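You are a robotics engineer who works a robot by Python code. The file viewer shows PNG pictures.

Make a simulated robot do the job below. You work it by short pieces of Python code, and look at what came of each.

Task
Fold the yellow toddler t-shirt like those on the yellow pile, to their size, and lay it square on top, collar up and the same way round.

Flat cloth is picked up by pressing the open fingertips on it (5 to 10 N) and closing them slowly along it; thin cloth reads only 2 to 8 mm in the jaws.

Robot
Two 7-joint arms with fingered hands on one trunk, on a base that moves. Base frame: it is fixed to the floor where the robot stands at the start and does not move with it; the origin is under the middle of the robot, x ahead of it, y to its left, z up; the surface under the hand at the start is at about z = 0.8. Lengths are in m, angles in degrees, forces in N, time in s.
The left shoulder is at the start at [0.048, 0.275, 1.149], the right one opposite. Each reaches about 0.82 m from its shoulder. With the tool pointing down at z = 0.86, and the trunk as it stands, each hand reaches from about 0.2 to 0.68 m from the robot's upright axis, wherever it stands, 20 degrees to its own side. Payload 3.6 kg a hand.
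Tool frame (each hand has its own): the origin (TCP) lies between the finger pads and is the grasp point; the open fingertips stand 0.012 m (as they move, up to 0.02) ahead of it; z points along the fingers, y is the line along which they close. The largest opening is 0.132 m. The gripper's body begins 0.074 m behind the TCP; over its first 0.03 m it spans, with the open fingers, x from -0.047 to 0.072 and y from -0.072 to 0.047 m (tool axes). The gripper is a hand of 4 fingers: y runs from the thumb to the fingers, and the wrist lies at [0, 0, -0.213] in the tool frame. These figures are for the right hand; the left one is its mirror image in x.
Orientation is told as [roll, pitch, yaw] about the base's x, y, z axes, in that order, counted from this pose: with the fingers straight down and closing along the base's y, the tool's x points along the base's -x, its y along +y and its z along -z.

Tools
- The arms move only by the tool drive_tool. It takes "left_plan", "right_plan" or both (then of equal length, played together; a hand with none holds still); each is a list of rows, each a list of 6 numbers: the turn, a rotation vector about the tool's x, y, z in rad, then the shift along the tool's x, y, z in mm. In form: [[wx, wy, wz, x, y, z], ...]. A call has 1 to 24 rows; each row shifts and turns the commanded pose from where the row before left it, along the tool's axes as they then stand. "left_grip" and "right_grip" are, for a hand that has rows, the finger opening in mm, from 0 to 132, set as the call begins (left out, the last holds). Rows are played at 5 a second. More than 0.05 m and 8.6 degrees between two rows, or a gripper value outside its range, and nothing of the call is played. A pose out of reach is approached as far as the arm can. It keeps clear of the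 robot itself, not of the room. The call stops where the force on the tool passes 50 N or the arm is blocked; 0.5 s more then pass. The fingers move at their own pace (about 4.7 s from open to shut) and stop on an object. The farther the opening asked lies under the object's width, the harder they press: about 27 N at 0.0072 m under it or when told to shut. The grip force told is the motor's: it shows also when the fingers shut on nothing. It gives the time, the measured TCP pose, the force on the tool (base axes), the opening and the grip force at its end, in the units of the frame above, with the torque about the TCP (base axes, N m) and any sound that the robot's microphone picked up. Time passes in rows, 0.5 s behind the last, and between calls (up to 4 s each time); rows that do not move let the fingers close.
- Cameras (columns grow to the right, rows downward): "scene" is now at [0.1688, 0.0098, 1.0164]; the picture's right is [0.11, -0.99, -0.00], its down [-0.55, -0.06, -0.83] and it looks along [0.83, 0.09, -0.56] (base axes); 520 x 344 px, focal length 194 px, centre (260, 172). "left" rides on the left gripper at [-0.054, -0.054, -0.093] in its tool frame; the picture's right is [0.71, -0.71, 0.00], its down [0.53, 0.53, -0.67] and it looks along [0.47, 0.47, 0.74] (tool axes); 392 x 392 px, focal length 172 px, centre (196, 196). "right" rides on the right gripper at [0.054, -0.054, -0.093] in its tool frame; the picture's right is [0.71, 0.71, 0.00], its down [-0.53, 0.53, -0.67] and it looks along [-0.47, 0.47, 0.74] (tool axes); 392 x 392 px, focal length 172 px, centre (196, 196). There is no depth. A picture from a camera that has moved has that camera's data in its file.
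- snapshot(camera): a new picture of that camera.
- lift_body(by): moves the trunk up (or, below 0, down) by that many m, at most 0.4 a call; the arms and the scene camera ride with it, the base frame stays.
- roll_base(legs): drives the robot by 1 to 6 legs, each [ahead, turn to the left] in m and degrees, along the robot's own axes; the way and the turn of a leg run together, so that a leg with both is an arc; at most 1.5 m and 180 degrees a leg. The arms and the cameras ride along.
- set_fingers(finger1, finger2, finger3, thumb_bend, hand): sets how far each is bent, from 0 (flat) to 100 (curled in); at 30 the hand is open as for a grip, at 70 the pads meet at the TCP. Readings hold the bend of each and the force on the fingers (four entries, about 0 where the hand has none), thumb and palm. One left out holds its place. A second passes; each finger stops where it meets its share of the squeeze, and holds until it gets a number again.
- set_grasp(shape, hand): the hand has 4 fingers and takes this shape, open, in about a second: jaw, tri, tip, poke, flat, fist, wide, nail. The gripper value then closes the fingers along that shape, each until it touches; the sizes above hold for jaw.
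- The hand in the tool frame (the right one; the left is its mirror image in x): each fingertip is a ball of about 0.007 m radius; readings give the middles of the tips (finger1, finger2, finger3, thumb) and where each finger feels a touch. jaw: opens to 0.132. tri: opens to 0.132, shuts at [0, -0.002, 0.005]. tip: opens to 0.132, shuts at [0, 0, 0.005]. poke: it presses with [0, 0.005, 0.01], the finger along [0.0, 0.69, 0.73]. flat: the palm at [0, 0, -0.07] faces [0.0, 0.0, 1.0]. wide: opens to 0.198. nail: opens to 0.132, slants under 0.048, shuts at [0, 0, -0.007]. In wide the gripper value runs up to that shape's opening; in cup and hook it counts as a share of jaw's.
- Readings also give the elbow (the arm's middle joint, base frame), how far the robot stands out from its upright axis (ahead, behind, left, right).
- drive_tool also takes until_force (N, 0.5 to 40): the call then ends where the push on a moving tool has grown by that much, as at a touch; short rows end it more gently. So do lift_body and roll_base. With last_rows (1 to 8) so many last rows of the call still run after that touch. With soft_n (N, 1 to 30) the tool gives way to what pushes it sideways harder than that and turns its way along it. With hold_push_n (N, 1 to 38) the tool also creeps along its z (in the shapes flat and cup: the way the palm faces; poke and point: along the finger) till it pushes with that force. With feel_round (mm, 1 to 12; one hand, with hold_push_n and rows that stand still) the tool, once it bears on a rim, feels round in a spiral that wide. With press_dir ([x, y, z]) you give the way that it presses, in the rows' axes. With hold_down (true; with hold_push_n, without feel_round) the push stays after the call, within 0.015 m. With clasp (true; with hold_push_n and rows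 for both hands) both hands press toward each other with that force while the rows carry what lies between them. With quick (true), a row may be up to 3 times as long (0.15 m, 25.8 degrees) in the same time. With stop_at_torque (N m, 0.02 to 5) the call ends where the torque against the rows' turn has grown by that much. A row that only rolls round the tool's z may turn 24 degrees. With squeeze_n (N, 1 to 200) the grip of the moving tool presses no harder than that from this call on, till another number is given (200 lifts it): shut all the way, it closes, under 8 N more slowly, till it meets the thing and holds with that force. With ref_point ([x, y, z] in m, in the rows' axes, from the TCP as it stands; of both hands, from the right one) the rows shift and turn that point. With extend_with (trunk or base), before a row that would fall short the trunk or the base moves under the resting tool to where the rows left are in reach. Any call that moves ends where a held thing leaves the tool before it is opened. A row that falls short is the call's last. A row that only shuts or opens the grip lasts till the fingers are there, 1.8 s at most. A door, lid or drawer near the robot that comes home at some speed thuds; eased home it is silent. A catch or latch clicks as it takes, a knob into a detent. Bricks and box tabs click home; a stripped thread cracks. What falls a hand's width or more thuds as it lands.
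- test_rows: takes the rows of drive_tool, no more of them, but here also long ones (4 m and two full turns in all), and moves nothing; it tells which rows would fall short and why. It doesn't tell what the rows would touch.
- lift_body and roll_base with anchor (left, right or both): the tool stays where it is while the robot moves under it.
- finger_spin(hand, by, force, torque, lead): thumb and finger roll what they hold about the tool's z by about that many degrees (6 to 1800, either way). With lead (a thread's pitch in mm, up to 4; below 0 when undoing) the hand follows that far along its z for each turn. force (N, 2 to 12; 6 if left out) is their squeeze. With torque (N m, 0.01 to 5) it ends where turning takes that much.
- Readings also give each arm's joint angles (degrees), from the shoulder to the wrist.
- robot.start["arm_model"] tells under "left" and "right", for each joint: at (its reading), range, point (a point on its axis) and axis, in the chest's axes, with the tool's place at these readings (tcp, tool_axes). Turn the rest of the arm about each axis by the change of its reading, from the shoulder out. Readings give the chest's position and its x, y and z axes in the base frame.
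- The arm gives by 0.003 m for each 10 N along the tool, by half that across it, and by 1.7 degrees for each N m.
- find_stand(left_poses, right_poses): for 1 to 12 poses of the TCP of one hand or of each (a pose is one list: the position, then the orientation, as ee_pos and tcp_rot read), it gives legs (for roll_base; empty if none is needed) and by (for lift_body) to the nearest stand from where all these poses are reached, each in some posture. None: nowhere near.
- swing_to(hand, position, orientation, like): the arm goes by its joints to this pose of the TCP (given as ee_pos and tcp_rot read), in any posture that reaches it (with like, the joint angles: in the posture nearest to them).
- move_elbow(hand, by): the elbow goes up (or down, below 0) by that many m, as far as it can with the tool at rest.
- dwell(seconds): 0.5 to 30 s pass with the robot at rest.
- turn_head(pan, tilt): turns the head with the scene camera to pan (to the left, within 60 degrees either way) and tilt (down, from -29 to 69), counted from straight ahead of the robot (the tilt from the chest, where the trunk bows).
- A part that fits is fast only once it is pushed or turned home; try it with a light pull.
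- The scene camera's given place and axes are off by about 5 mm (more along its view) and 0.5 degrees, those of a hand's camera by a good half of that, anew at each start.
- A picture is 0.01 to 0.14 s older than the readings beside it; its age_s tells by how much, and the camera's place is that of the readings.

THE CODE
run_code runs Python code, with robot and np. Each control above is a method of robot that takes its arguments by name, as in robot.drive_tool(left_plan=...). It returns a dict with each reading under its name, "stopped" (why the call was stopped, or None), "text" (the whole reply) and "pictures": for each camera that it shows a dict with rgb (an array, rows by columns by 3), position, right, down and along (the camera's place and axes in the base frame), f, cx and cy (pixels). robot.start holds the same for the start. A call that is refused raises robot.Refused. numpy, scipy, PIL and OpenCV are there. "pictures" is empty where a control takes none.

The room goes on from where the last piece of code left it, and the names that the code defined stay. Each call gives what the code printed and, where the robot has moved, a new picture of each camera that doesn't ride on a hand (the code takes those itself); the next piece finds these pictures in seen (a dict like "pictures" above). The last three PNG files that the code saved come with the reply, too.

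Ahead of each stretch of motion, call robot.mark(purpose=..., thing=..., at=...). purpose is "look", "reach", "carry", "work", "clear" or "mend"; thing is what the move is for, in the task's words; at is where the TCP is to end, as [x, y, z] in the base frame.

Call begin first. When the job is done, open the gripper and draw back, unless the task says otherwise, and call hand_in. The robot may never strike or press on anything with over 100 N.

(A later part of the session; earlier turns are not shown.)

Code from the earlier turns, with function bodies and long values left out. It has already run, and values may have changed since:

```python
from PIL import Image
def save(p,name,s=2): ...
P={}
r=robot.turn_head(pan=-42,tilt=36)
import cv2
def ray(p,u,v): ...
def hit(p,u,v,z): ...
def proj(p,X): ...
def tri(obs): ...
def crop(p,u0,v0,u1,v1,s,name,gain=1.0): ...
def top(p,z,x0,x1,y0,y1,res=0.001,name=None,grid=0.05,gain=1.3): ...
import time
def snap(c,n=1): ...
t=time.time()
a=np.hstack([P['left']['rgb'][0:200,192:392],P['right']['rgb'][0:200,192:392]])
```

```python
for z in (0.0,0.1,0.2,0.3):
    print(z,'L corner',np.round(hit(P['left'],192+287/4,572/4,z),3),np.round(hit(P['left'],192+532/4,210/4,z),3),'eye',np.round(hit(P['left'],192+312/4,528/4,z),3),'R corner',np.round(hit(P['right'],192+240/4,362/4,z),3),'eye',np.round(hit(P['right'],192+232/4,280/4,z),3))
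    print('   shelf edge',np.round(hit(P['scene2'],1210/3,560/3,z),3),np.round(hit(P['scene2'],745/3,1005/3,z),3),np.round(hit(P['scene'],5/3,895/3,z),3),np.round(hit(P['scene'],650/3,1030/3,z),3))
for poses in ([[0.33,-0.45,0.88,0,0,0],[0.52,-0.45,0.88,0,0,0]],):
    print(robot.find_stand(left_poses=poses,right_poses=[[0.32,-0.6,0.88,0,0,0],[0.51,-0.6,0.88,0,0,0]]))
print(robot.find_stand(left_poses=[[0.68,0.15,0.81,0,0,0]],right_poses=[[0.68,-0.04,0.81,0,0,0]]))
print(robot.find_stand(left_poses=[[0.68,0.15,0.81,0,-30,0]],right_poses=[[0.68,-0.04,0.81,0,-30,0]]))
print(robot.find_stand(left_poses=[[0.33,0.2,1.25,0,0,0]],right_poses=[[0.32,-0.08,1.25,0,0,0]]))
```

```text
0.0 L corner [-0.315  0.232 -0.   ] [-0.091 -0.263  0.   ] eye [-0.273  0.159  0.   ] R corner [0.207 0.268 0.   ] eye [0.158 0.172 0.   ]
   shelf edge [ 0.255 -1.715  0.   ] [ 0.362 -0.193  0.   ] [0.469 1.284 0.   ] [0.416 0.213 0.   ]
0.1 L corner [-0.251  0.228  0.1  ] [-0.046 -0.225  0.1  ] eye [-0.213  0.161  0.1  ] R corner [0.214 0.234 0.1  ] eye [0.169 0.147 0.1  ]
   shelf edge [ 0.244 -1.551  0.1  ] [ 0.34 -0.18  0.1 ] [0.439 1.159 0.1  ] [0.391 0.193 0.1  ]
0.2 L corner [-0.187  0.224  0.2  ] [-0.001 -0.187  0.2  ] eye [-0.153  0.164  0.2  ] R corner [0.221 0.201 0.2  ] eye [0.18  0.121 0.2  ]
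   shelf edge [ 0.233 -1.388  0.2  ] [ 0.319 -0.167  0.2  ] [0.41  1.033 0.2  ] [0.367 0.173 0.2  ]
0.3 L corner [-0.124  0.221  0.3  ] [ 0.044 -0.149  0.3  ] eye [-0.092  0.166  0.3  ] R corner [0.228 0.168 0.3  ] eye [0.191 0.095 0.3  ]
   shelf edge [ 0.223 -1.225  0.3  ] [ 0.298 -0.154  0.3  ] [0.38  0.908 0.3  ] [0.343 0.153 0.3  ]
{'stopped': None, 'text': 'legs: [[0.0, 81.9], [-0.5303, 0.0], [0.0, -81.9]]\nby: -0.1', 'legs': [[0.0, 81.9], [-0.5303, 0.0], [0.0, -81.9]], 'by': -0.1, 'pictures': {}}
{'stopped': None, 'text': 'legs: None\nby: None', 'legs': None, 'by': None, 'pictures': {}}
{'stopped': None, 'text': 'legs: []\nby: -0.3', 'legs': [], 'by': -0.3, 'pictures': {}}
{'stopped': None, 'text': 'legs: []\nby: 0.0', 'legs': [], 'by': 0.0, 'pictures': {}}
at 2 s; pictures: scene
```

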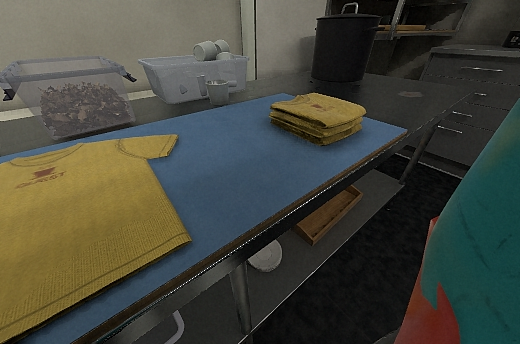

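```python
from scipy.spatial.transform import Rotation as Rot, Slerp
from scipy.optimize import least_squares
R0=np.diag([-1.,1,-1])
def Rrpy(rpy): return Rot.from_euler('xyz',rpy,degrees=True).as_matrix()@R0
def rpyR(R): return Rot.from_matrix(R@R0.T).as_euler('xyz',degrees=True)
S=r  # last reading
AM=robot.start['arm_model']
def fk(h,q,chest=None):
    m=AM[h]; T=np.eye(4); pts=[]
    for i in range(7):
        a=np.array(m['axis'][i]);a=a/np.linalg.norm(a);p=np.array(m['point'][i])
        pts.append(T[:3,:3]@p+T[:3,3])
        Rj=Rot.from_rotvec(a*np.radians(q[i]-m['at'][i])).as_matrix()
        Tj=np.eye(4);Tj[:3,:3]=Rj;Tj[:3,3]=p-Rj@p
        T=T@Tj
    pos=T[:3,:3]@np.array(m['tcp'])+T[:3,3]; R=T[:3,:3]@np.array(m['tool_axes']).T
    cp,cR=chest if chest is not None else (np.array(S['chest position']),np.array(S['chest axes']).T)
    return cR@pos+cp,cR@R,np.array(pts)@cR.T+cp
for h in ('left','right'):
    p,R,pts=fk(h,S[h+'_joint angles']);print(p,S[h+'_ee_pos'],rpyR(R),S[h+'_tcp_rot']);print(pts.round(3))
def ik(h,pos,R,q0=None,chest=None):
    q0=np.array(S[h+'_joint angles'] if q0 is None else q0,float)
    rg=np.array(AM[h]['range'])
    def f(q):
        p,Rq,_=fk(h,q,chest)
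        return np.r_[(p-pos)*1000,Rot.from_matrix(Rq@R.T).as_rotvec()*300,(q-q0)*0.003]
    s=least_squares(f,np.clip(q0,rg[:,0]+3,rg[:,1]-3),bounds=(rg[:,0]+2,rg[:,1]-2))
    return s.x,np.linalg.norm(s.fun[:6])
def row_between(p0,Ra,p1,Rb):
    return list(Rot.from_matrix(Ra.T@Rb).as_rotvec())+list(Ra.T@(np.array(p1)-np.array(p0))*1000)
def cur(h): return np.array(S[h+'_ee_pos']),Rrpy(S[h+'_tcp_rot'])
def test(h,wps):
    p,R=cur(h);rows=[]
    for w in wps:
        p1=np.array(w[:3]);R1=Rrpy(w[3:]) if len(w)==6 else w[3]
        rows.append(row_between(p,R,p1,R1));p,R=p1,R1
    return robot.test_rows(**{h+'_plan':rows})['text']
for w in ([0.58,0.15,0.81,0,0,0],[0.62,0.15,0.81,0,0,0],[0.68,0.15,0.81,0,-30,0],[0.70,0.15,0.81,0,-40,0],[0.68,0.0,0.81,0,-45,0],[0.33,0.2,1.25,0,0,0],[0.33,0.2,1.25,0,-60,0]):
    q,e=ik('left',np.array(w[:3]),Rrpy(w[3:]))
    print(w,q.round(),round(e,1),test('left',[w]))
```

```text
[0.38473718 0.24267218 1.09776505] [0.3856, 0.2428, 1.0959] [ 0.10362651  0.65906261 -0.09791289] [0.1, 0.7, -0.1]
[[0.028 0.215 1.127]
 [0.048 0.275 1.149]
 [0.101 0.346 1.181]
 [0.245 0.49  1.263]
 [0.307 0.419 1.287]
 [0.387 0.242 1.311]
 [0.387 0.242 1.256]]
[ 0.34597996 -0.08477763  1.12735157] [0.3472, -0.0845, 1.1256] [ 0.14081901  0.18606002 -0.48777528] [0.2, 0.2, -0.5]
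[[ 0.028 -0.215  1.127]
 [ 0.047 -0.275  1.152]
 [ 0.125 -0.311  1.19 ]
 [ 0.314 -0.368  1.288]
 [ 0.342 -0.279  1.314]
 [ 0.347 -0.085  1.34 ]
 [ 0.346 -0.085  1.285]]
[0.58, 0.15, 0.81, 0, 0, 0] [ 83.  28. -87.  55. -86.  74. -47.] 0.0 every row is in reach
left fingertips at the last pose, as now bent (base frame): [[0.653, 0.15, 0.807], [0.58, 0.223, 0.807], [0.507, 0.15, 0.807], [0.58, 0.077, 0.807]]
[0.62, 0.15, 0.81, 0, 0, 0] [ 84.  15. -87.  26. -81.  76. -64.] 0.0 every row is in reach
left fingertips at the last pose, as now bent (base frame): [[0.693, 0.15, 0.807], [0.62, 0.223, 0.807], [0.547, 0.15, 0.807], [0.62, 0.077, 0.807]]
[0.68, 0.15, 0.81, 0, -30, 0] [  82.   27.  -92.   54. -110.   49.  -33.] 0.0 every row is in reach
left fingertips at the last pose, as now bent (base frame): [[0.746, 0.15, 0.845], [0.683, 0.223, 0.808], [0.619, 0.15, 0.771], [0.683, 0.077, 0.808]]
[0.7, 0.15, 0.81, 0, -40, 0] [  80.   27.  -92.   56. -126.   44.  -21.] 0.0 every row is in reach
left fingertips at the last pose, as now bent (base frame): [[0.759, 0.15, 0.856], [0.703, 0.223, 0.809], [0.647, 0.15, 0.761], [0.703, 0.077, 0.808]]
[0.68, 0.0, 0.81, 0, -45, 0] [  85.    3. -101.   39. -126.   46.   -9.] 0.0 every row is in reach
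left fingertips at the last pose, as now bent (base frame): [[0.735, 0.0, 0.86], [0.684, 0.073, 0.809], [0.632, 0.0, 0.757], [0.684, -0.073, 0.809]]
[0.33, 0.2, 1.25, 0, 0, 0] [122.  66. -65. 101. -48. 112. -16.] 0.0 every row is in reach
left fingertips at the last pose, as now bent (base frame): [[0.402, 0.2, 1.247], [0.329, 0.273, 1.247], [0.256, 0.2, 1.246], [0.329, 0.127, 1.247]]
[0.33, 0.2, 1.25, 0, -60, 0] [111.  67. -37. 142. -90. 113.   5.] 10.3 every row is in reach
left fingertips at the last pose, as now bent (base frame): [[0.37, 0.2, 1.312], [0.333, 0.273, 1.249], [0.297, 0.2, 1.186], [0.333, 0.127, 1.249]]
at 2 s; pictures: scene
```

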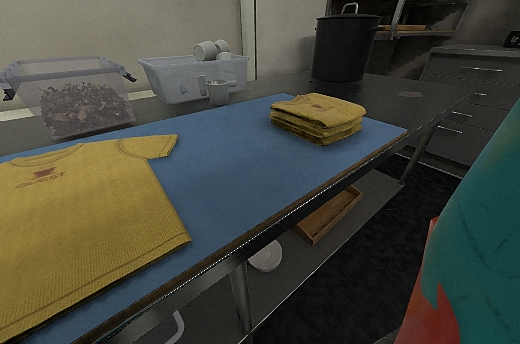

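```python
def upd(r,show=True):
    global S
    S=r
    if show: brief()
    return r
def brief():
    print('t',S['clock'],'stopped',S['stopped'])
    for h in ('left','right'):
        print(' ',h,S[h+'_ee_pos'],S[h+'_tcp_rot'],'F',S[h+'_force'],'open',S[h+'_opening'],'gf',S[h+'_grasp_force'],'ff',S[h+'_finger forces'],'q',S[h+'_joint angles'])
def poses_to_rows(h,poses,start=None):
    p,R=cur(h) if start is None else start
    rows=[]
    for p1,R1 in poses:
        rows.append([float(x) for x in row_between(p,R,p1,R1)]);p,R=np.array(p1),R1
    return rows
def ease(n):
    t=np.arange(1,n+1)/n
    return 0.5*t+0.5*(t*t*(3-2*t))
def path(h,wps,n,start=None,e=None):
    """smooth path through waypoints [x,y,z,r,p,y]; n poses"""
    from scipy.interpolate import PchipInterpolator
    p,R=cur(h) if start is None else start
    ps=np.array([p]+[w[:3] for w in wps],float); Rs=[R]+[Rrpy(w[3:]) for w in wps]
    d=[max(np.linalg.norm(ps[i+1]-ps[i]),Rot.from_matrix(Rs[i].T@Rs[i+1]).magnitude()*0.2,1e-5) for i in range(len(wps))]
    s=np.r_[0,np.cumsum(d)];s/=s[-1]
    t=np.clip(ease(n) if e is None else e,0,1)
    pp=PchipInterpolator(s,ps)(t); RR=Slerp(s,Rot.from_matrix(np.array(Rs)))(t).as_matrix()
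    return list(zip(pp,RR))
def plan(L=None,Rr=None,n=10):
    k={}
    if L is not None: k['left_plan']=poses_to_rows('left',path('left',L,n))
    if Rr is not None: k['right_plan']=poses_to_rows('right',path('right',Rr,n))
    return k
def go(L=None,Rr=None,n=10,**kw):
    return upd(robot.drive_tool(**plan(L,Rr,n),**kw))
def tips(h):
    p,R=cur(h); return (np.array(S[h+'_fingertips'])@R.T+p)
vh=np.array([np.cos(np.radians(-4)),np.sin(np.radians(-4))]);uh=np.array([-vh[1],vh[0]])
cl=np.array([0.317,0.218]);cr=np.array([0.296,-0.083])
gl=cl+0.018*vh-0.018*uh; gr=cr+0.018*vh+0.018*uh
print(gl,gr)
robot.mark(purpose="reach",thing="yellow t-shirt's hem corners",at=[gl[0],gl[1],0.87])
upd(robot.turn_head(pan=4,tilt=38),False)
upd(robot.set_grasp(shape='tip',hand='left'),False)
upd(robot.set_grasp(shape='tip',hand='right'),False)
print(S['left_fingertips'],S['left_bend'])
k=plan([[*gl,0.87,0,0,-4]],[[*gr,0.87,0,0,-4]],10)
print(robot.test_rows(**k)['text'])
r=upd(robot.drive_tool(**k,left_grip=48,right_grip=48))
print(S['left_fingertips'],S['left_bend'],S['right_fingertips'])
for c in ('left','right','scene'):
    P[c+'3']=snap(c,2); save(P[c+'3'],c+'.png',3 if c=='scene' else 2)
```

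```text
[0.33370054 0.19878823] [ 0.31521177 -0.06629946]
[[-0.0973, -0.0005, -0.0097], [0.0002, 0.0729, 0.0054], [0.0971, -0.0001, -0.0104], [-0.0002, -0.0729, 0.0042]] [4.0, 30.0, 4.0, 30.0]
every row is in reach
left fingertips at the last pose, as now bent (base frame): [[0.43, 0.192, 0.882], [0.339, 0.272, 0.866], [0.237, 0.206, 0.881], [0.328, 0.126, 0.866]]
right fingertips at the last pose, as now bent (base frame): [[0.221, -0.06, 0.879], [0.32, 0.005, 0.866], [0.408, -0.073, 0.879], [0.309, -0.139, 0.866]]
t 8.0 stopped None
  left [0.334, 0.1992, 0.8716] [0.1, -0.1, -3.7] F [-0.2, -0.1, -0.2] open 0.0476 gf 0.0 ff [0.1, 0.0, 0.0, 0.0, 0.0, 0.1] q [81.3, 61.6, -84.4, 131.7, -96.4, 76.6, -6.5]
  right [0.3151, -0.0663, 0.8715] [-0.2, 0.1, -4.0] F [0.0, 0.0, 0.0] open 0.0488 gf 0.1 ff [0.0, 0.0, 0.0, 0.1, 0.1, 0.0] q [90.0, 35.6, -86.5, 121.7, 85.8, -77.0, 18.1]
[[-0.0926, 0.0001, -0.0058], [-0.0005, 0.0301, 0.0042], [0.0925, 0.0, -0.006], [-0.0003, -0.0301, 0.005]] [9.0, 56.0, 9.0, 56.0] [[0.0893, 0.0006, -0.0042], [0.0003, 0.0303, 0.005], [-0.0898, -0.0003, -0.0043], [-0.0002, -0.0302, 0.0046]]
at 8 s; pictures: scene, left.png, right.png, scene.png
```

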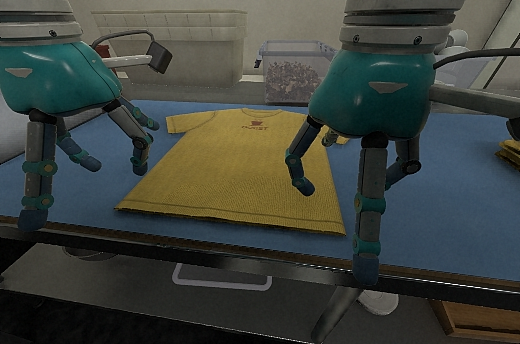

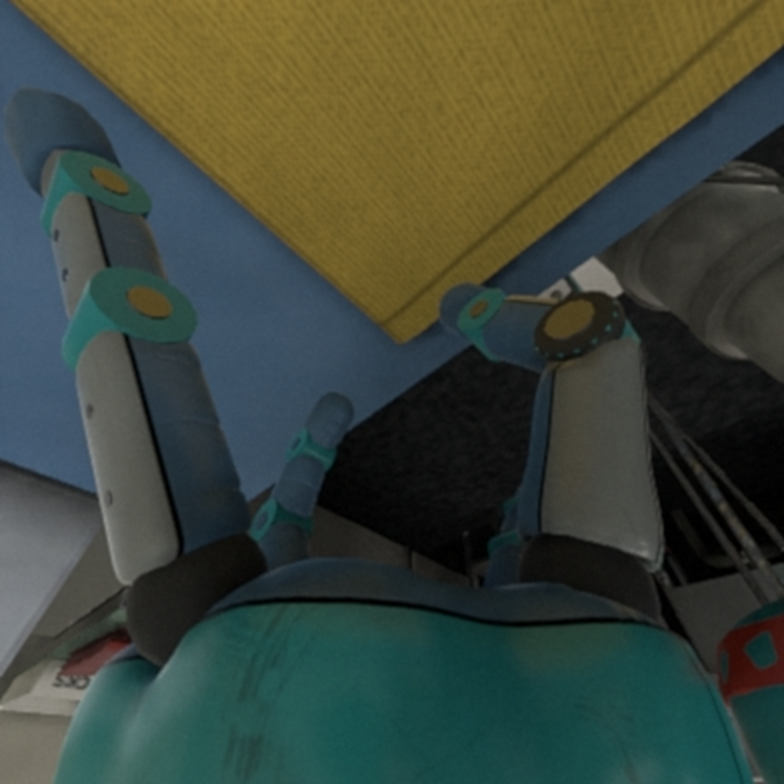

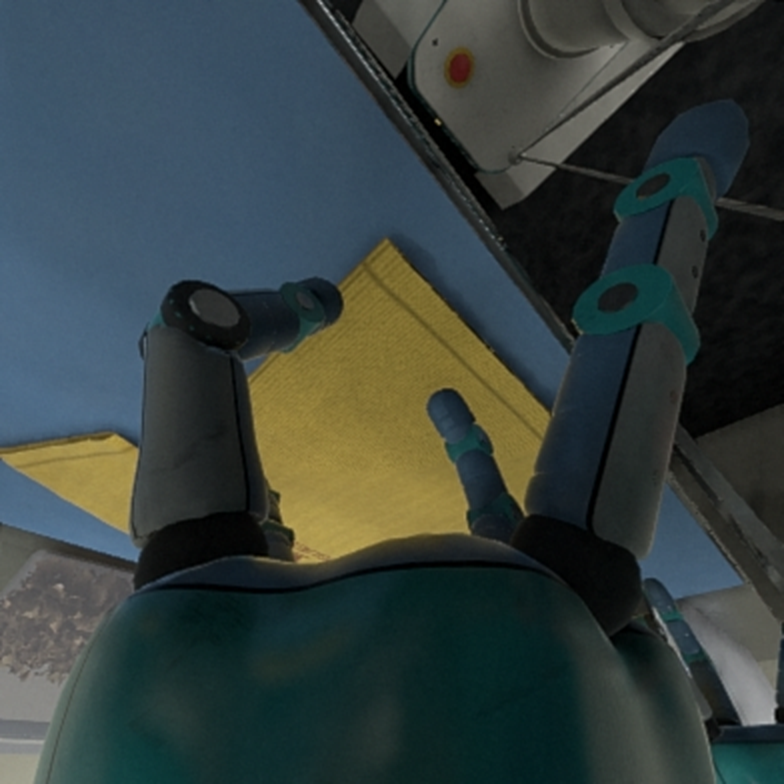

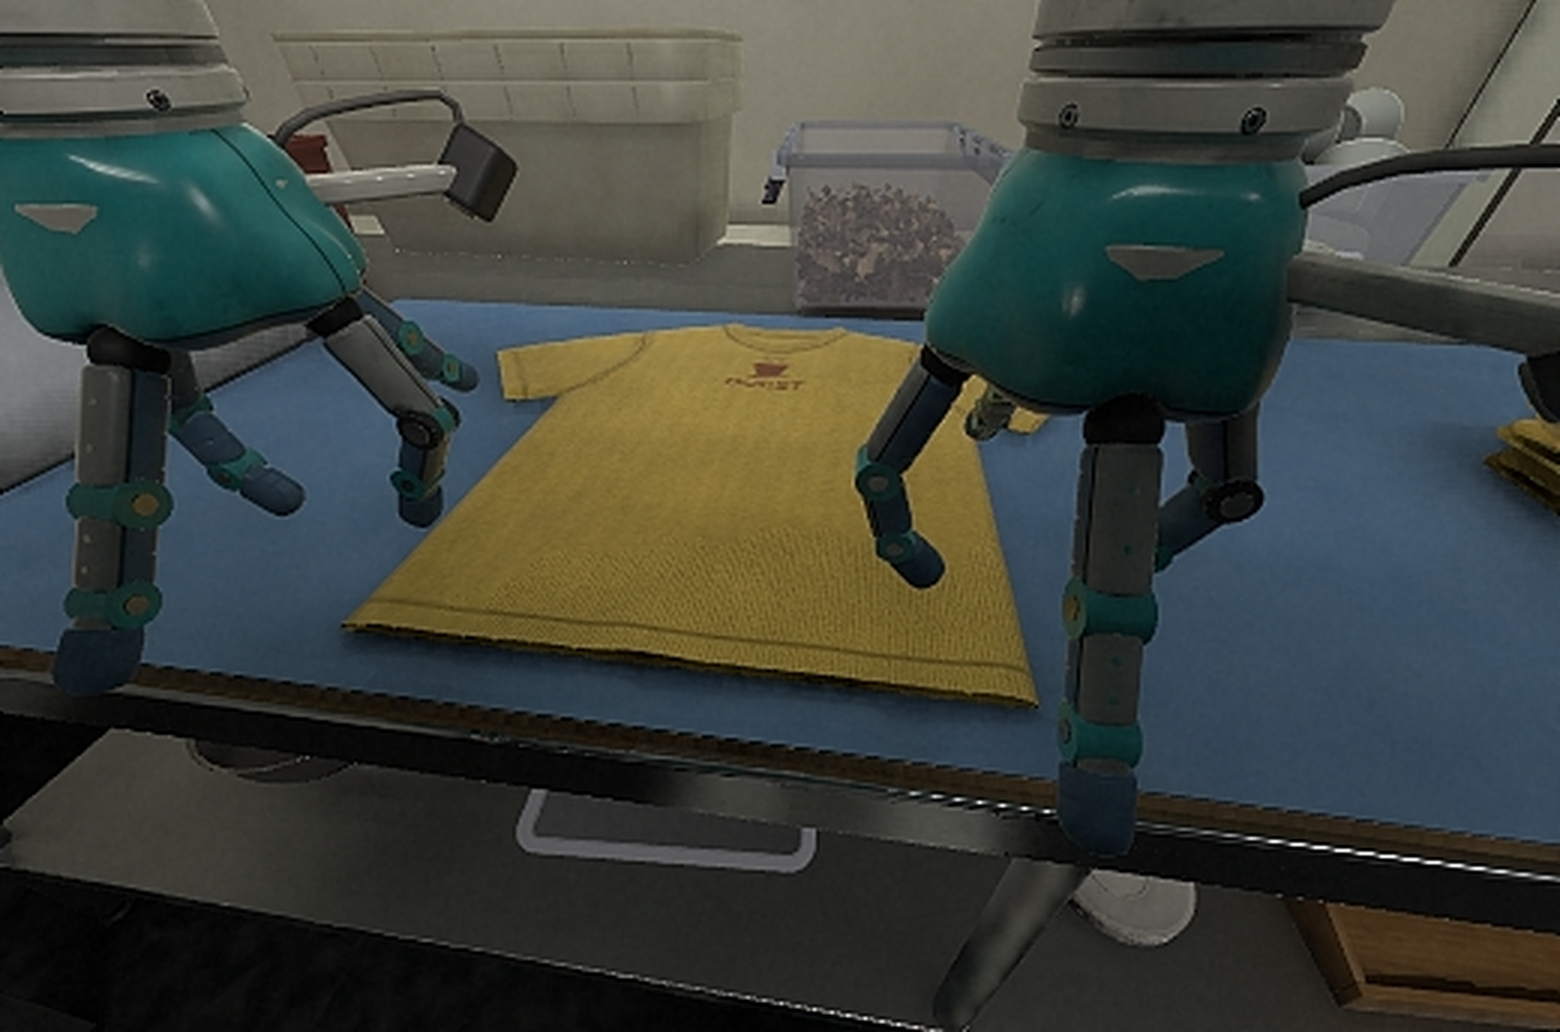

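```python
TL=tips('left');TR=tips('right')
print(TL.round(4),TR.round(4))
print('scene',proj(P['scene3'],TL)*3,proj(P['scene3'],TR)*3)
print('left',proj(P['left3'],TL)*2,'right',proj(P['right3'],TR)*2)
def corr(p,c):
    B=np.stack([p['right'],p['down'],p['along']],1)
    q=dict(p);q['position']=p['position']+B@c[:3]
    B2=B@Rot.from_rotvec(c[3:6]).as_matrix()
    q['right'],q['down'],q['along']=B2.T
    return q
OBS={'hemL':[('scene',372/3,676/3),('left',459/2,220/2),('right',557/2,341/2),('left3',402/2,344/2),('scene3',343/3,627/3)],
 'hemR':[('scene',1067/3,783/3),('scene2',577/3,723/3),('right',430/2,139/2),('right3',388/2,238/2),('scene3',1039/3,707/3)],
 'slR':[('scene',1100/3,443/3),('scene2',535/3,405/3),('right3',0/2,455/2)],
 'slR2':[('scene',1052/3,492/3),('scene2',503/3,468/3),('right',264/2,259/2),('right3',116/2,433/2),('scene3',1036/3,433/3)],
 'slL2':[('scene',537/3,450/3),('left',258/2,20/2),('right',445/2,423/2),('scene3',505/3,400/3)],
 'slL':[('scene',530/3,402/3),('right',427/2,458/2),('scene3',497/3,351/3)],
 'logo':[('scene',791/3,424/3),('scene2',133/3,518/3),('right',337/2,383/2),('scene3',769/3,369/3)],
 'neckL':[('scene',756/3,378/3),('right',320/2,431/2),('scene3',731/3,325/3)],
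 'neckR':[('scene',868/3,385/3),('right',264/2,394/2),('scene3',845/3,330/3),('scene2',247/3,428/3)],
 'matFL':[('scene',436/3,351/3),('right',428/2,516/2),('scene3',397/3,299/3)]}
KN=[('scene3',TL[1],285/3,497/3),('scene3',TL[3],420/3,507/3),('scene3',TR[1],923/3,567/3),
    ('left3',TL[1],332/2,410/2),('left3',TL[3],463/2,308/2),('right3',TR[1],446/2,407/2),('right3',TR[3],318/2,301/2)]
names=list(OBS)
def cam(n): return ['scene','left','right'].index(n.rstrip('0123456789'))
def resid(x):
    C=x[:18].reshape(3,6);z0=x[18];X=x[19:].reshape(-1,3);res=[]
    for i,n in enumerate(names):
        for c,u,v in OBS[n]: res+=list((proj(corr(P[c],C[cam(c)]),X[i])-[u,v])/0.7)
        res.append((X[i,2]-z0+(0.003 if n=='matFL' else 0))/0.0015)
    for c,Xk,u,v in KN: res+=list((proj(corr(P[c],C[cam(c)]),Xk)-[u,v])/(3.0 if c=='scene3' else 2.0))
    res+=list(C[0]/[.005,.005,.01,.009,.009,.009])+list((C[1:]/[.004,.004,.005,.006,.006,.006]).ravel())
    return np.array(res)
x0=np.r_[np.zeros(18),0.805,np.array([hit(P[OBS[n][0][0]],*OBS[n][0][1:],0.805) for n in names]).ravel()]
s=least_squares(resid,x0,x_scale=0.01)
CC=s.x[:18].reshape(3,6);print(CC.round(4),s.x[18],np.sqrt(np.mean(s.fun**2)))
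XS=dict(zip(names,s.x[19:].reshape(-1,3)))
for n in names: print(n,XS[n].round(4),[(proj(corr(P[c],CC[cam(c)]),XS[n])-[u,v]).round(1).tolist() for c,u,v in OBS[n]])
for c,Xk,u,v in KN: print(c,(proj(corr(P[c],CC[cam(c)]),Xk)-[u,v]).round(1))
```

```text
[[0.4264 0.1933 0.8776]
 [0.3364 0.2292 0.8675]
 [0.2417 0.2052 0.8774]
 [0.3324 0.1692 0.8665]] [[ 0.2261 -0.0595  0.8759]
 [ 0.3169 -0.0361  0.8664]
 [ 0.4047 -0.0728  0.8756]
 [ 0.3132 -0.0965  0.867 ]]
scene [[447.70956316 387.71677526]
 [252.725534   507.51744678]
 [ 31.77738284 701.75039719]
 [392.09992599 522.19318375]] [[1106.43594217  844.31044759]
 [ 931.17552769  575.7003926 ]
 [ 990.27505532  430.68686535]
 [1114.03448057  590.73705783]]
left [[ 74.35260989 158.49726779]
 [336.03426871 414.23441022]
 [532.42680225 497.55899468]
 [456.50062063 318.5984632 ]] right [[684.46065752 169.81232049]
 [446.71335902 411.07137403]
 [255.01955574 489.40469201]
 [325.5686475  317.62154821]]
[[-0.0011  0.0009 -0.0131 -0.0057 -0.0028  0.0024]
 [-0.001   0.002   0.0025  0.0019  0.0026 -0.0004]
 [ 0.0018  0.0032 -0.0016  0.0045  0.0074 -0.0112]] 0.8166495493104909 0.6564886243647851
hemL [0.3144 0.2143 0.8159] [[-0.3, -0.4], [0.6, 0.1], [0.3, -0.4], [-0.2, -0.3], [-0.1, -0.1]]
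hemR [ 0.2938 -0.0842  0.816 ] [[0.1, -0.4], [-0.1, 0.1], [-0.7, 0.2], [0.5, -0.3], [0.2, -0.0]]
slR [ 0.5842 -0.1914  0.817 ] [[-0.3, 0.1], [-0.3, -0.2], [-0.2, -0.3]]
slR2 [ 0.5041 -0.1362  0.8177] [[0.8, 0.4], [0.0, -0.2], [-0.9, -0.7], [0.3, 0.3], [-1.4, 0.1]]
slL2 [0.5286 0.2357 0.8173] [[0.2, 0.2], [-0.3, 0.0], [0.8, 0.0], [0.4, 0.2]]
slL [0.6168 0.2843 0.8171] [[0.1, 0.1], [-0.3, 0.0], [-0.2, 0.2]]
logo [0.5937 0.0467 0.8173] [[0.7, 0.2], [-0.4, 0.4], [-0.4, 0.4], [0.2, 0.3]]
neckL [0.6967 0.0928 0.8165] [[-0.2, 0.0], [-0.3, -0.6], [-0.2, -0.4]]
neckR [ 0.6921 -0.0169  0.8158] [[0.2, -0.1], [0.8, 0.5], [0.5, -0.4], [0.1, 0.0]]
matFL [0.7586 0.4622 0.8129] [[0.8, -0.4], [1.1, 0.3], [-0.1, -0.1]]
scene3 [0.4 2.2]
scene3 [-0.6  3.4]
scene3 [ 1.2 -0.4]
left3 [2.3 0.1]
left3 [-1.4  1.6]
right3 [-3.5 -1. ]
right3 [0.7 4.2]
at 8 s; pictures: none, as the robot has not moved
```

```python
def C(p,c): return corr(p,CC[['scene','left','right'].index(c)])
p2=C(P['scene2'],'scene')
def c2(u,v): return 255+u/10,80+v/10
for nm,(u,v) in dict(botNL=(665,660),botFL=(155,425),botNR=(1070,485)).items():
    print(nm,hit(p2,*c2(u,v),0.814).round(3))
for z in (0.85,0.86,0.87,0.88):
    print(z,{nm:hit(p2,*c2(u,v),z).round(3)[:2].tolist() for nm,(u,v) in dict(NL=(700,475),FL=(155,265),FR=(590,125),NR=(1115,315),logo=(615,262),nkR=(425,152),nkL=(215,220)).items()})
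top(p2,0.87,0.2,0.6,-0.7,-0.25,res=0.0005,name='a.png')
top(p2,0.814,0.2,0.75,-0.75,-0.2,res=0.0006,name='b.png')
top(C(P['right'],'right'),0.816,0.2,0.8,-0.3,0.5,name='c.png')
```

```text
botNL [ 0.325 -0.402  0.814]
botFL [ 0.495 -0.412  0.814]
botNR [ 0.309 -0.557  0.814]
0.85 {'NL': [0.334, -0.416], 'FL': [0.512, -0.428], 'FR': [0.517, -0.635], 'NR': [0.319, -0.58], 'logo': [0.429, -0.522], 'nkR': [0.534, -0.57], 'nkL': [0.529, -0.469]}
0.86 {'NL': [0.322, -0.394], 'FL': [0.49, -0.406], 'FR': [0.495, -0.601], 'NR': [0.308, -0.549], 'logo': [0.412, -0.494], 'nkR': [0.51, -0.539], 'nkL': [0.506, -0.444]}
0.87 {'NL': [0.311, -0.373], 'FL': [0.468, -0.384], 'FR': [0.473, -0.566], 'NR': [0.297, -0.518], 'logo': [0.395, -0.467], 'nkR': [0.487, -0.508], 'nkL': [0.483, -0.42]}
0.88 {'NL': [0.299, -0.352], 'FL': [0.446, -0.362], 'FR': [0.45, -0.532], 'NR': [0.287, -0.487], 'logo': [0.377, -0.439], 'nkR': [0.463, -0.478], 'nkL': [0.46, -0.395]}
at 8 s; pictures: a.png, b.png, c.png
```

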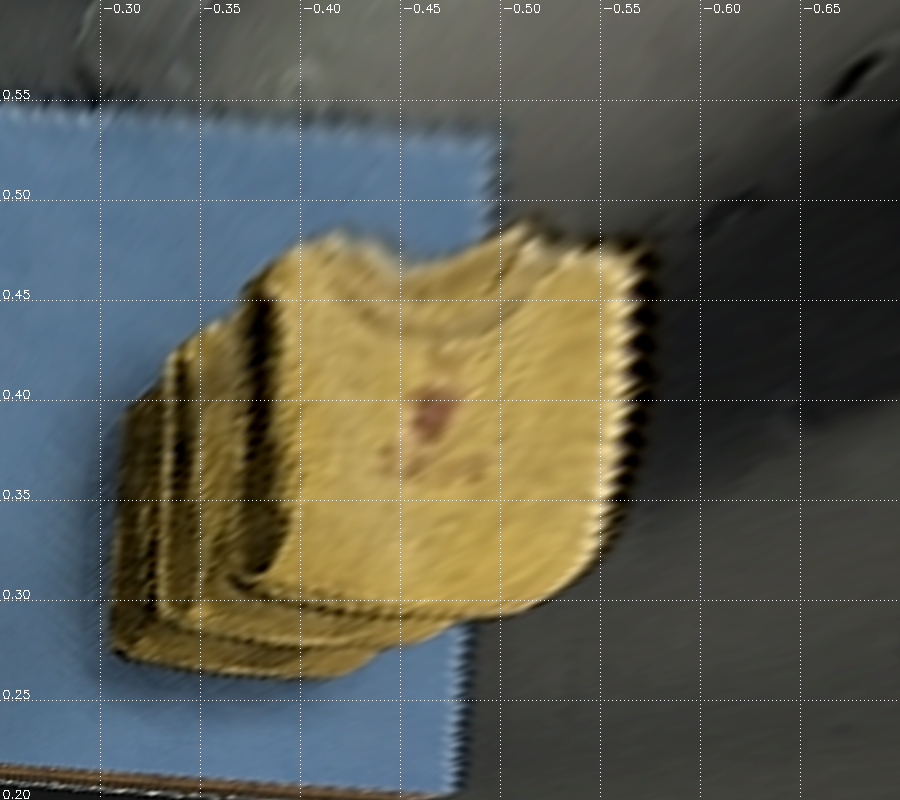

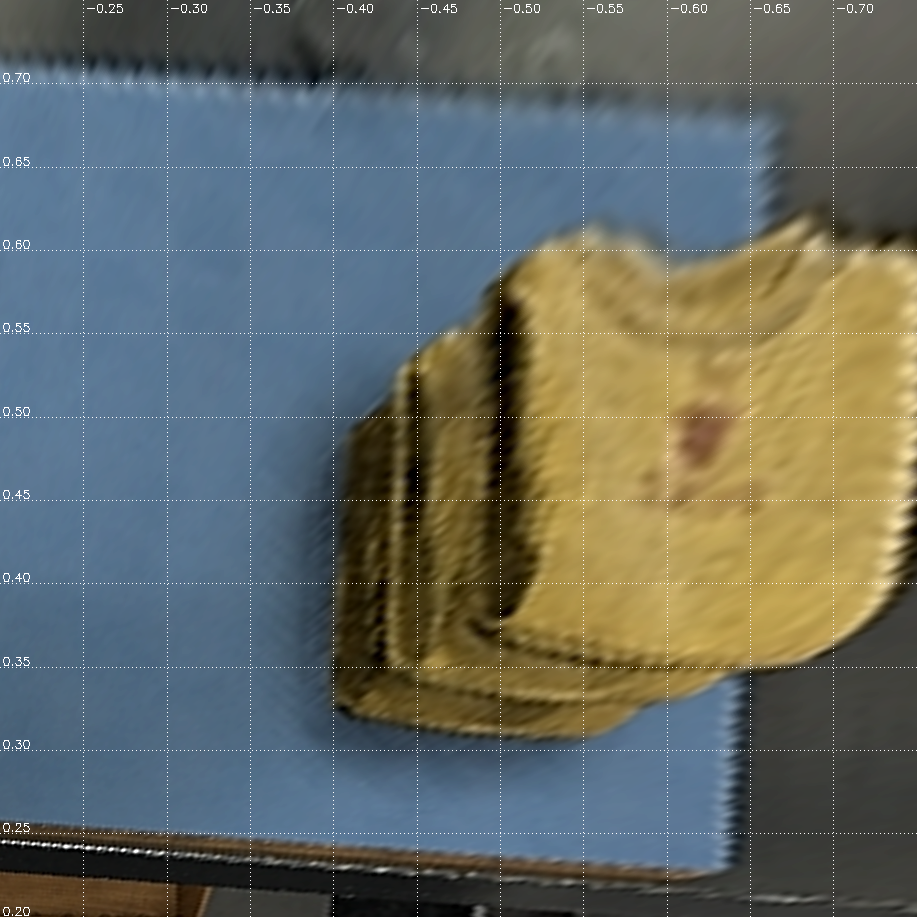

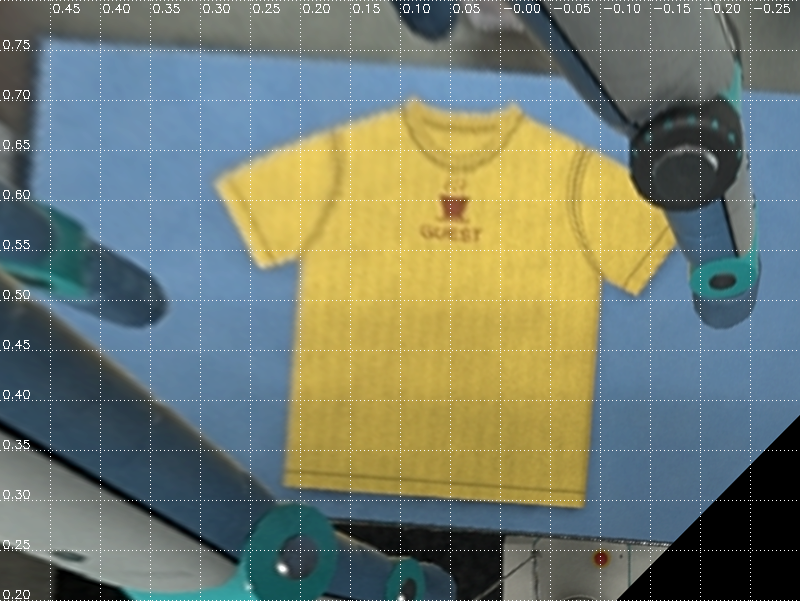

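```python
cl=XS['hemL'][:2];cr=XS['hemR'][:2]
gl=cl+0.019*vh-0.019*uh; gr=cr+0.019*vh+0.019*uh
print(gl,gr)
robot.mark(purpose="reach",thing="yellow t-shirt's hem corners",at=[gl[0],gl[1],0.826])
t=time.time()
go([[*gl,0.833,0,0,-4]],[[*gr,0.833,0,0,-4]],4)
Z=lambda n:[[0,0,0,0,0,0]]*n
upd(robot.drive_tool(left_plan=Z(6),right_plan=Z(6),hold_push_n=7))
print(time.time()-t)
print(S['text'])
def look(cs=('left','right','scene'),n=2):
    for c in cs:
        P[c+'c']=C(snap(c,n),c); 
        q=dict(P[c+'c']); q['rgb']=np.clip(q['rgb']*1.35,0,255).astype(np.uint8)
        save(q,c+'.png',3 if c=='scene' else 2)
look()
```

```text
[0.33200915 0.1940338 ] [ 0.31412339 -0.0666152 ]
t 9.3 stopped None
  left [0.3319, 0.1938, 0.8331] [0.1, -0.1, -4.3] F [0.1, -0.2, 0.0] open 0.0476 gf 0.1 ff [0.1, 0.1, 0.1, 0.0, 0.0, 0.0] q [77.6, 58.0, -88.2, 129.5, -103.0, 74.0, -5.3]
  right [0.3134, -0.0671, 0.8333] [0.2, -0.3, -3.9] F [0.0, 0.1, 0.2] open 0.0488 gf 0.1 ff [0.0, 0.0, 0.0, 0.1, 0.0, 0.0] q [86.0, 33.9, -90.2, 120.5, 79.2, -74.5, 18.9]
t 11.0 stopped None
  left [0.3314, 0.1931, 0.8218] [-0.3, -0.3, -4.3] F [0.5, -0.6, 6.9] open 0.048 gf 0.1 ff [0.0, 0.1, 0.1, 0.0, 0.0, 0.1] q [76.1, 57.5, -88.8, 128.8, -105.1, 73.0, -5.3]
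  right [0.3137, -0.066, 0.8232] [0.6, -0.5, -3.8] F [0.5, 0.0, 7.3] open 0.0492 gf 0.2 ff [0.0, 0.0, 0.0, 0.0, 0.8, 0.0] q [84.9, 33.2, -91.1, 119.7, 77.5, -73.7, 18.9]
19.49198341369629
clock: 11.0
left_ee_pos: [0.3314, 0.1931, 0.8218]
left_tcp_rot: [-0.3, -0.3, -4.3]
left_force: [0.5, -0.6, 6.9]
left_mean force: [0.18, -0.4, 2.21]
left_moment: [-0.2, 0.05, 0.01]
left_opening: 0.048
left_grasp_force: 0.1
left_shape: tip
left_bend: [9.0, 56.0, 9.0, 55.0]
left_finger forces: [0.0, 0.1, 0.1, 0.0, 0.0, 0.1]
left_fingertips: [[-0.0926, 0.0001, -0.0058], [-0.0005, 0.0301, 0.0042], [0.0925, 0.0, -0.006], [-0.0003, -0.0301, 0.005]]
left_joint angles: [76.1, 57.5, -88.8, 128.8, -105.1, 73.0, -5.3]
left_elbow: [0.297, 0.468, 1.1259]
right_ee_pos: [0.3137, -0.066, 0.8232]
right_tcp_rot: [0.6, -0.5, -3.8]
right_force: [0.5, 0.0, 7.3]
right_mean force: [-0.03, 0.11, 2.76]
right_moment: [0.1, 0.0, 0.01]
right_opening: 0.0492
right_grasp_force: 0.2
right_shape: tip
right_bend: [11.0, 57.0, 11.0, 55.0]
right_finger forces: [0.0, 0.0, 0.0, 0.0, 0.8, 0.0]
right_fingertips: [[0.0893, 0.0006, -0.0042], [0.0, 0.0295, 0.0049], [-0.0898, -0.0003, -0.0043], [-0.0002, -0.0302, 0.0046]]
right_touch: [-, -, -, [0.0017, -0.0332, 0.0123]]
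right_joint angles: [84.9, 33.2, -91.1, 119.7, 77.5, -73.7, 18.9]
right_elbow: [0.3541, -0.3412, 1.1219]
left joints allow a turn about the tool's z of: [170.0, -180.0]
right joints allow a turn about the tool's z of: [170.0, -190.0]
trunk travel left (down, up): [-0.403, 0.273]
robot x, y, heading: [0.0007, 0.0013, 0.0]
stands out: [0.44, 0.25, 0.54, 0.41]
chest position: [0.0081, 0.0001, 1.1258]
chest axes: [[0.9993, 0.0, -0.0371], [0.0, 1.0, 0.0001], [0.0371, -0.0001, 0.9993]]
head pan, tilt: [4.0, 37.9]
at 11 s; pictures: scene, left.png, right.png, scene.png
```

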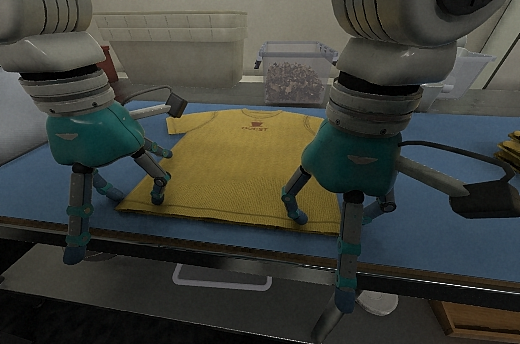

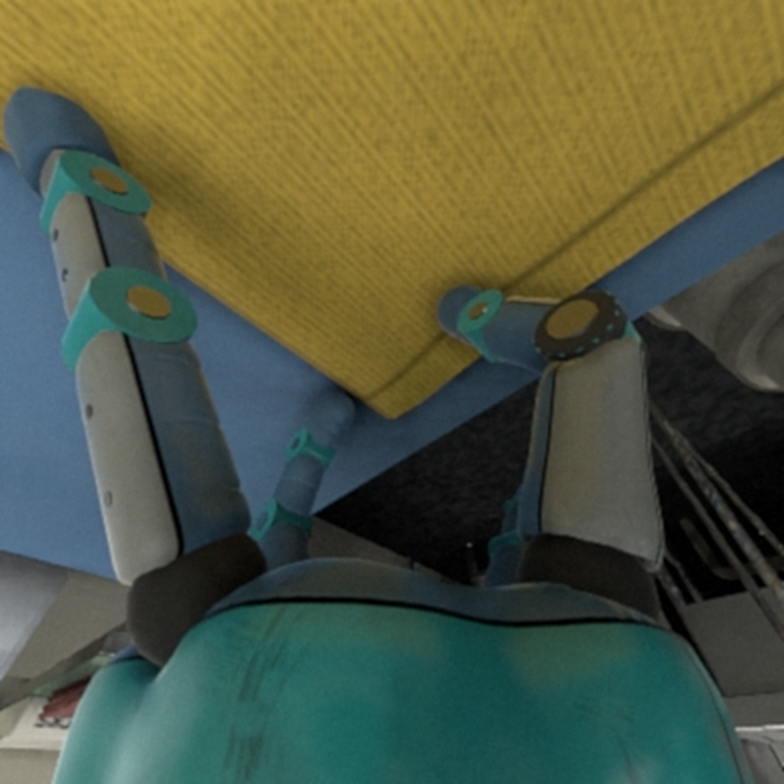

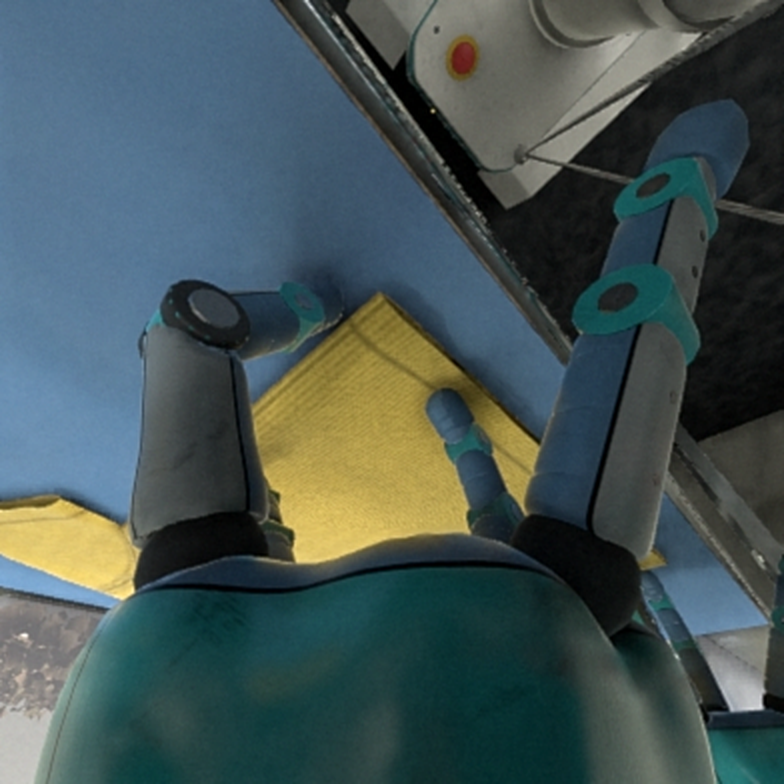

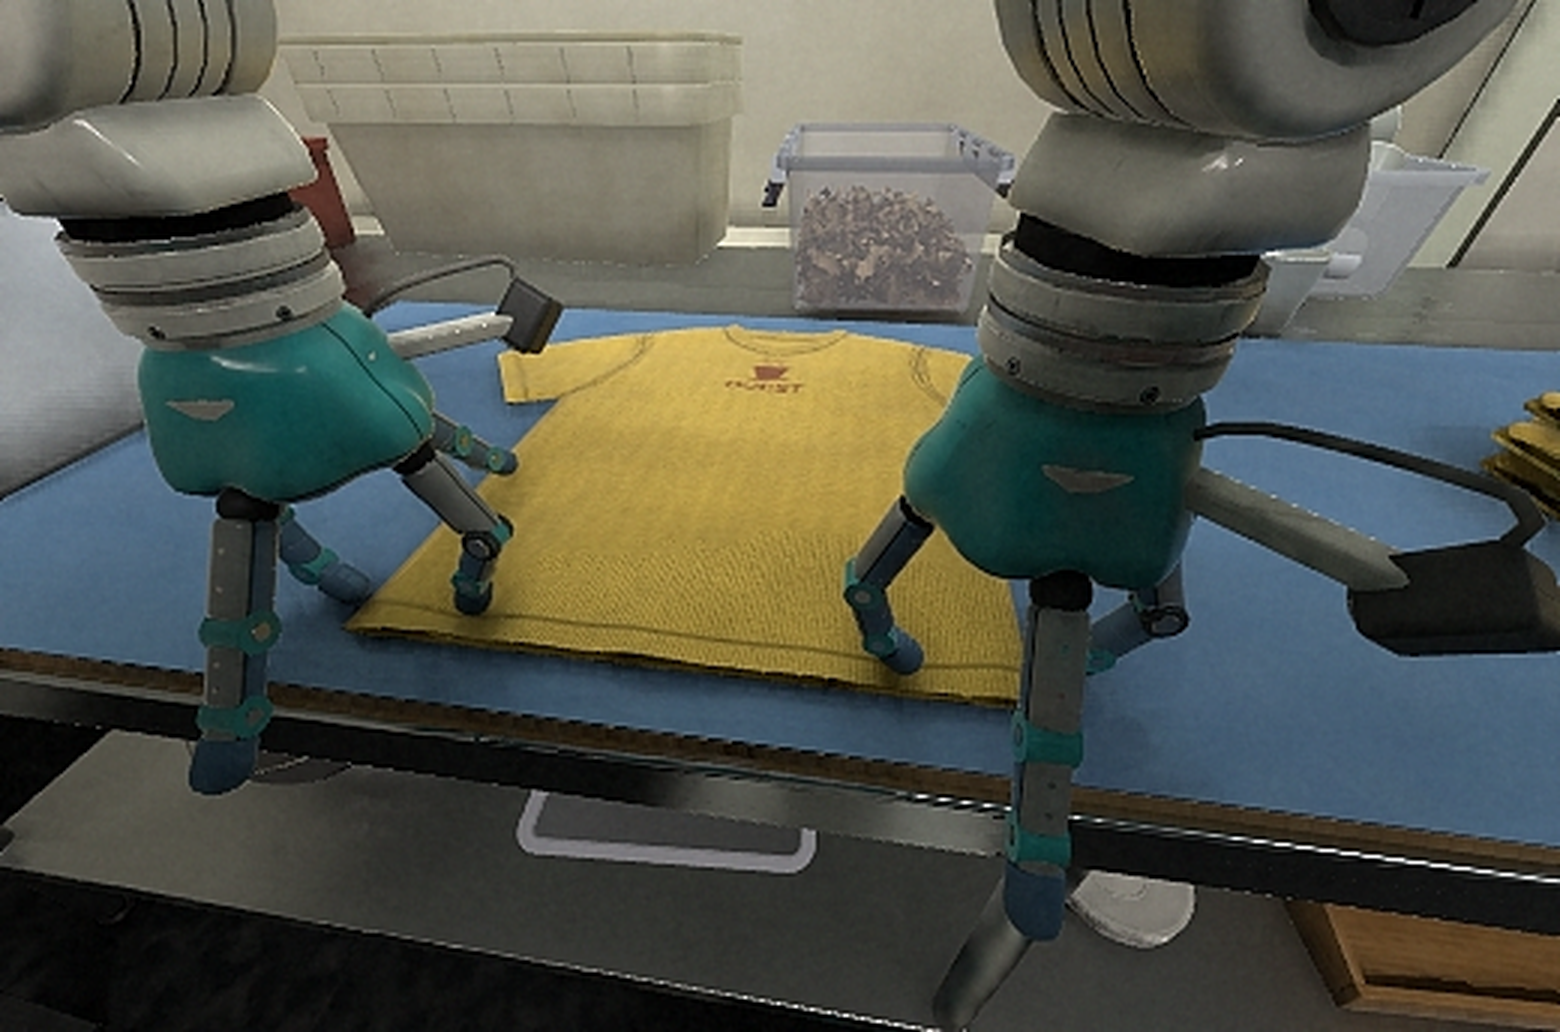

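```python
robot.mark(purpose="reach",thing="yellow t-shirt's hem corners",at=[0.33,0.173,0.822])
Lr=[[0,0,0,0,-2.5,0] for i in range(8)]+Z(3)
Rr=[[0,0,0,0,2.5,0] for i in range(8)]+Z(3)
Lr[0][0]=0.012;Lr[1][0]=0.010   # tool x = -base x: lowers the outer finger
upd(robot.drive_tool(left_plan=Lr,right_plan=Rr,left_grip=0,right_grip=0,hold_push_n=7))
print(S['left_fingertips'],S['right_fingertips'],S['left_moment'],S['right_moment'])
look()
```

```text
t 13.7 stopped None
  left [0.3302, 0.1751, 0.8244] [-1.1, -0.2, -4.4] F [0.0, 3.9, 14.2] open 0.0 gf 13.2 ff [0.0, 13.6, 0.1, 0.1, 0.1, 0.0] q [76.5, 54.6, -87.9, 128.1, -104.6, 73.6, -3.4]
  right [0.315, -0.0456, 0.8244] [0.4, -0.4, -3.9] F [0.3, 1.1, 4.8] open 0.0 gf 26.6 ff [0.0, 0.0, 0.1, 0.0, 0.0, 0.0] q [85.5, 29.7, -90.3, 116.5, 78.5, -74.4, 19.1]
[[-0.0926, 0.0001, -0.0058], [0.0, 0.0032, 0.0078], [0.0925, 0.0, -0.006], [0.0002, -0.0106, 0.0064]] [[0.095, 0.0002, -0.0093], [-0.0003, 0.0099, 0.0055], [-0.0944, 0.0, -0.0084], [0.0, -0.0047, 0.0056]] [0.17, 0.01, -0.01] [0.06, -0.03, 0.01]
at 14 s; pictures: scene, left.png, right.png, scene.png
```

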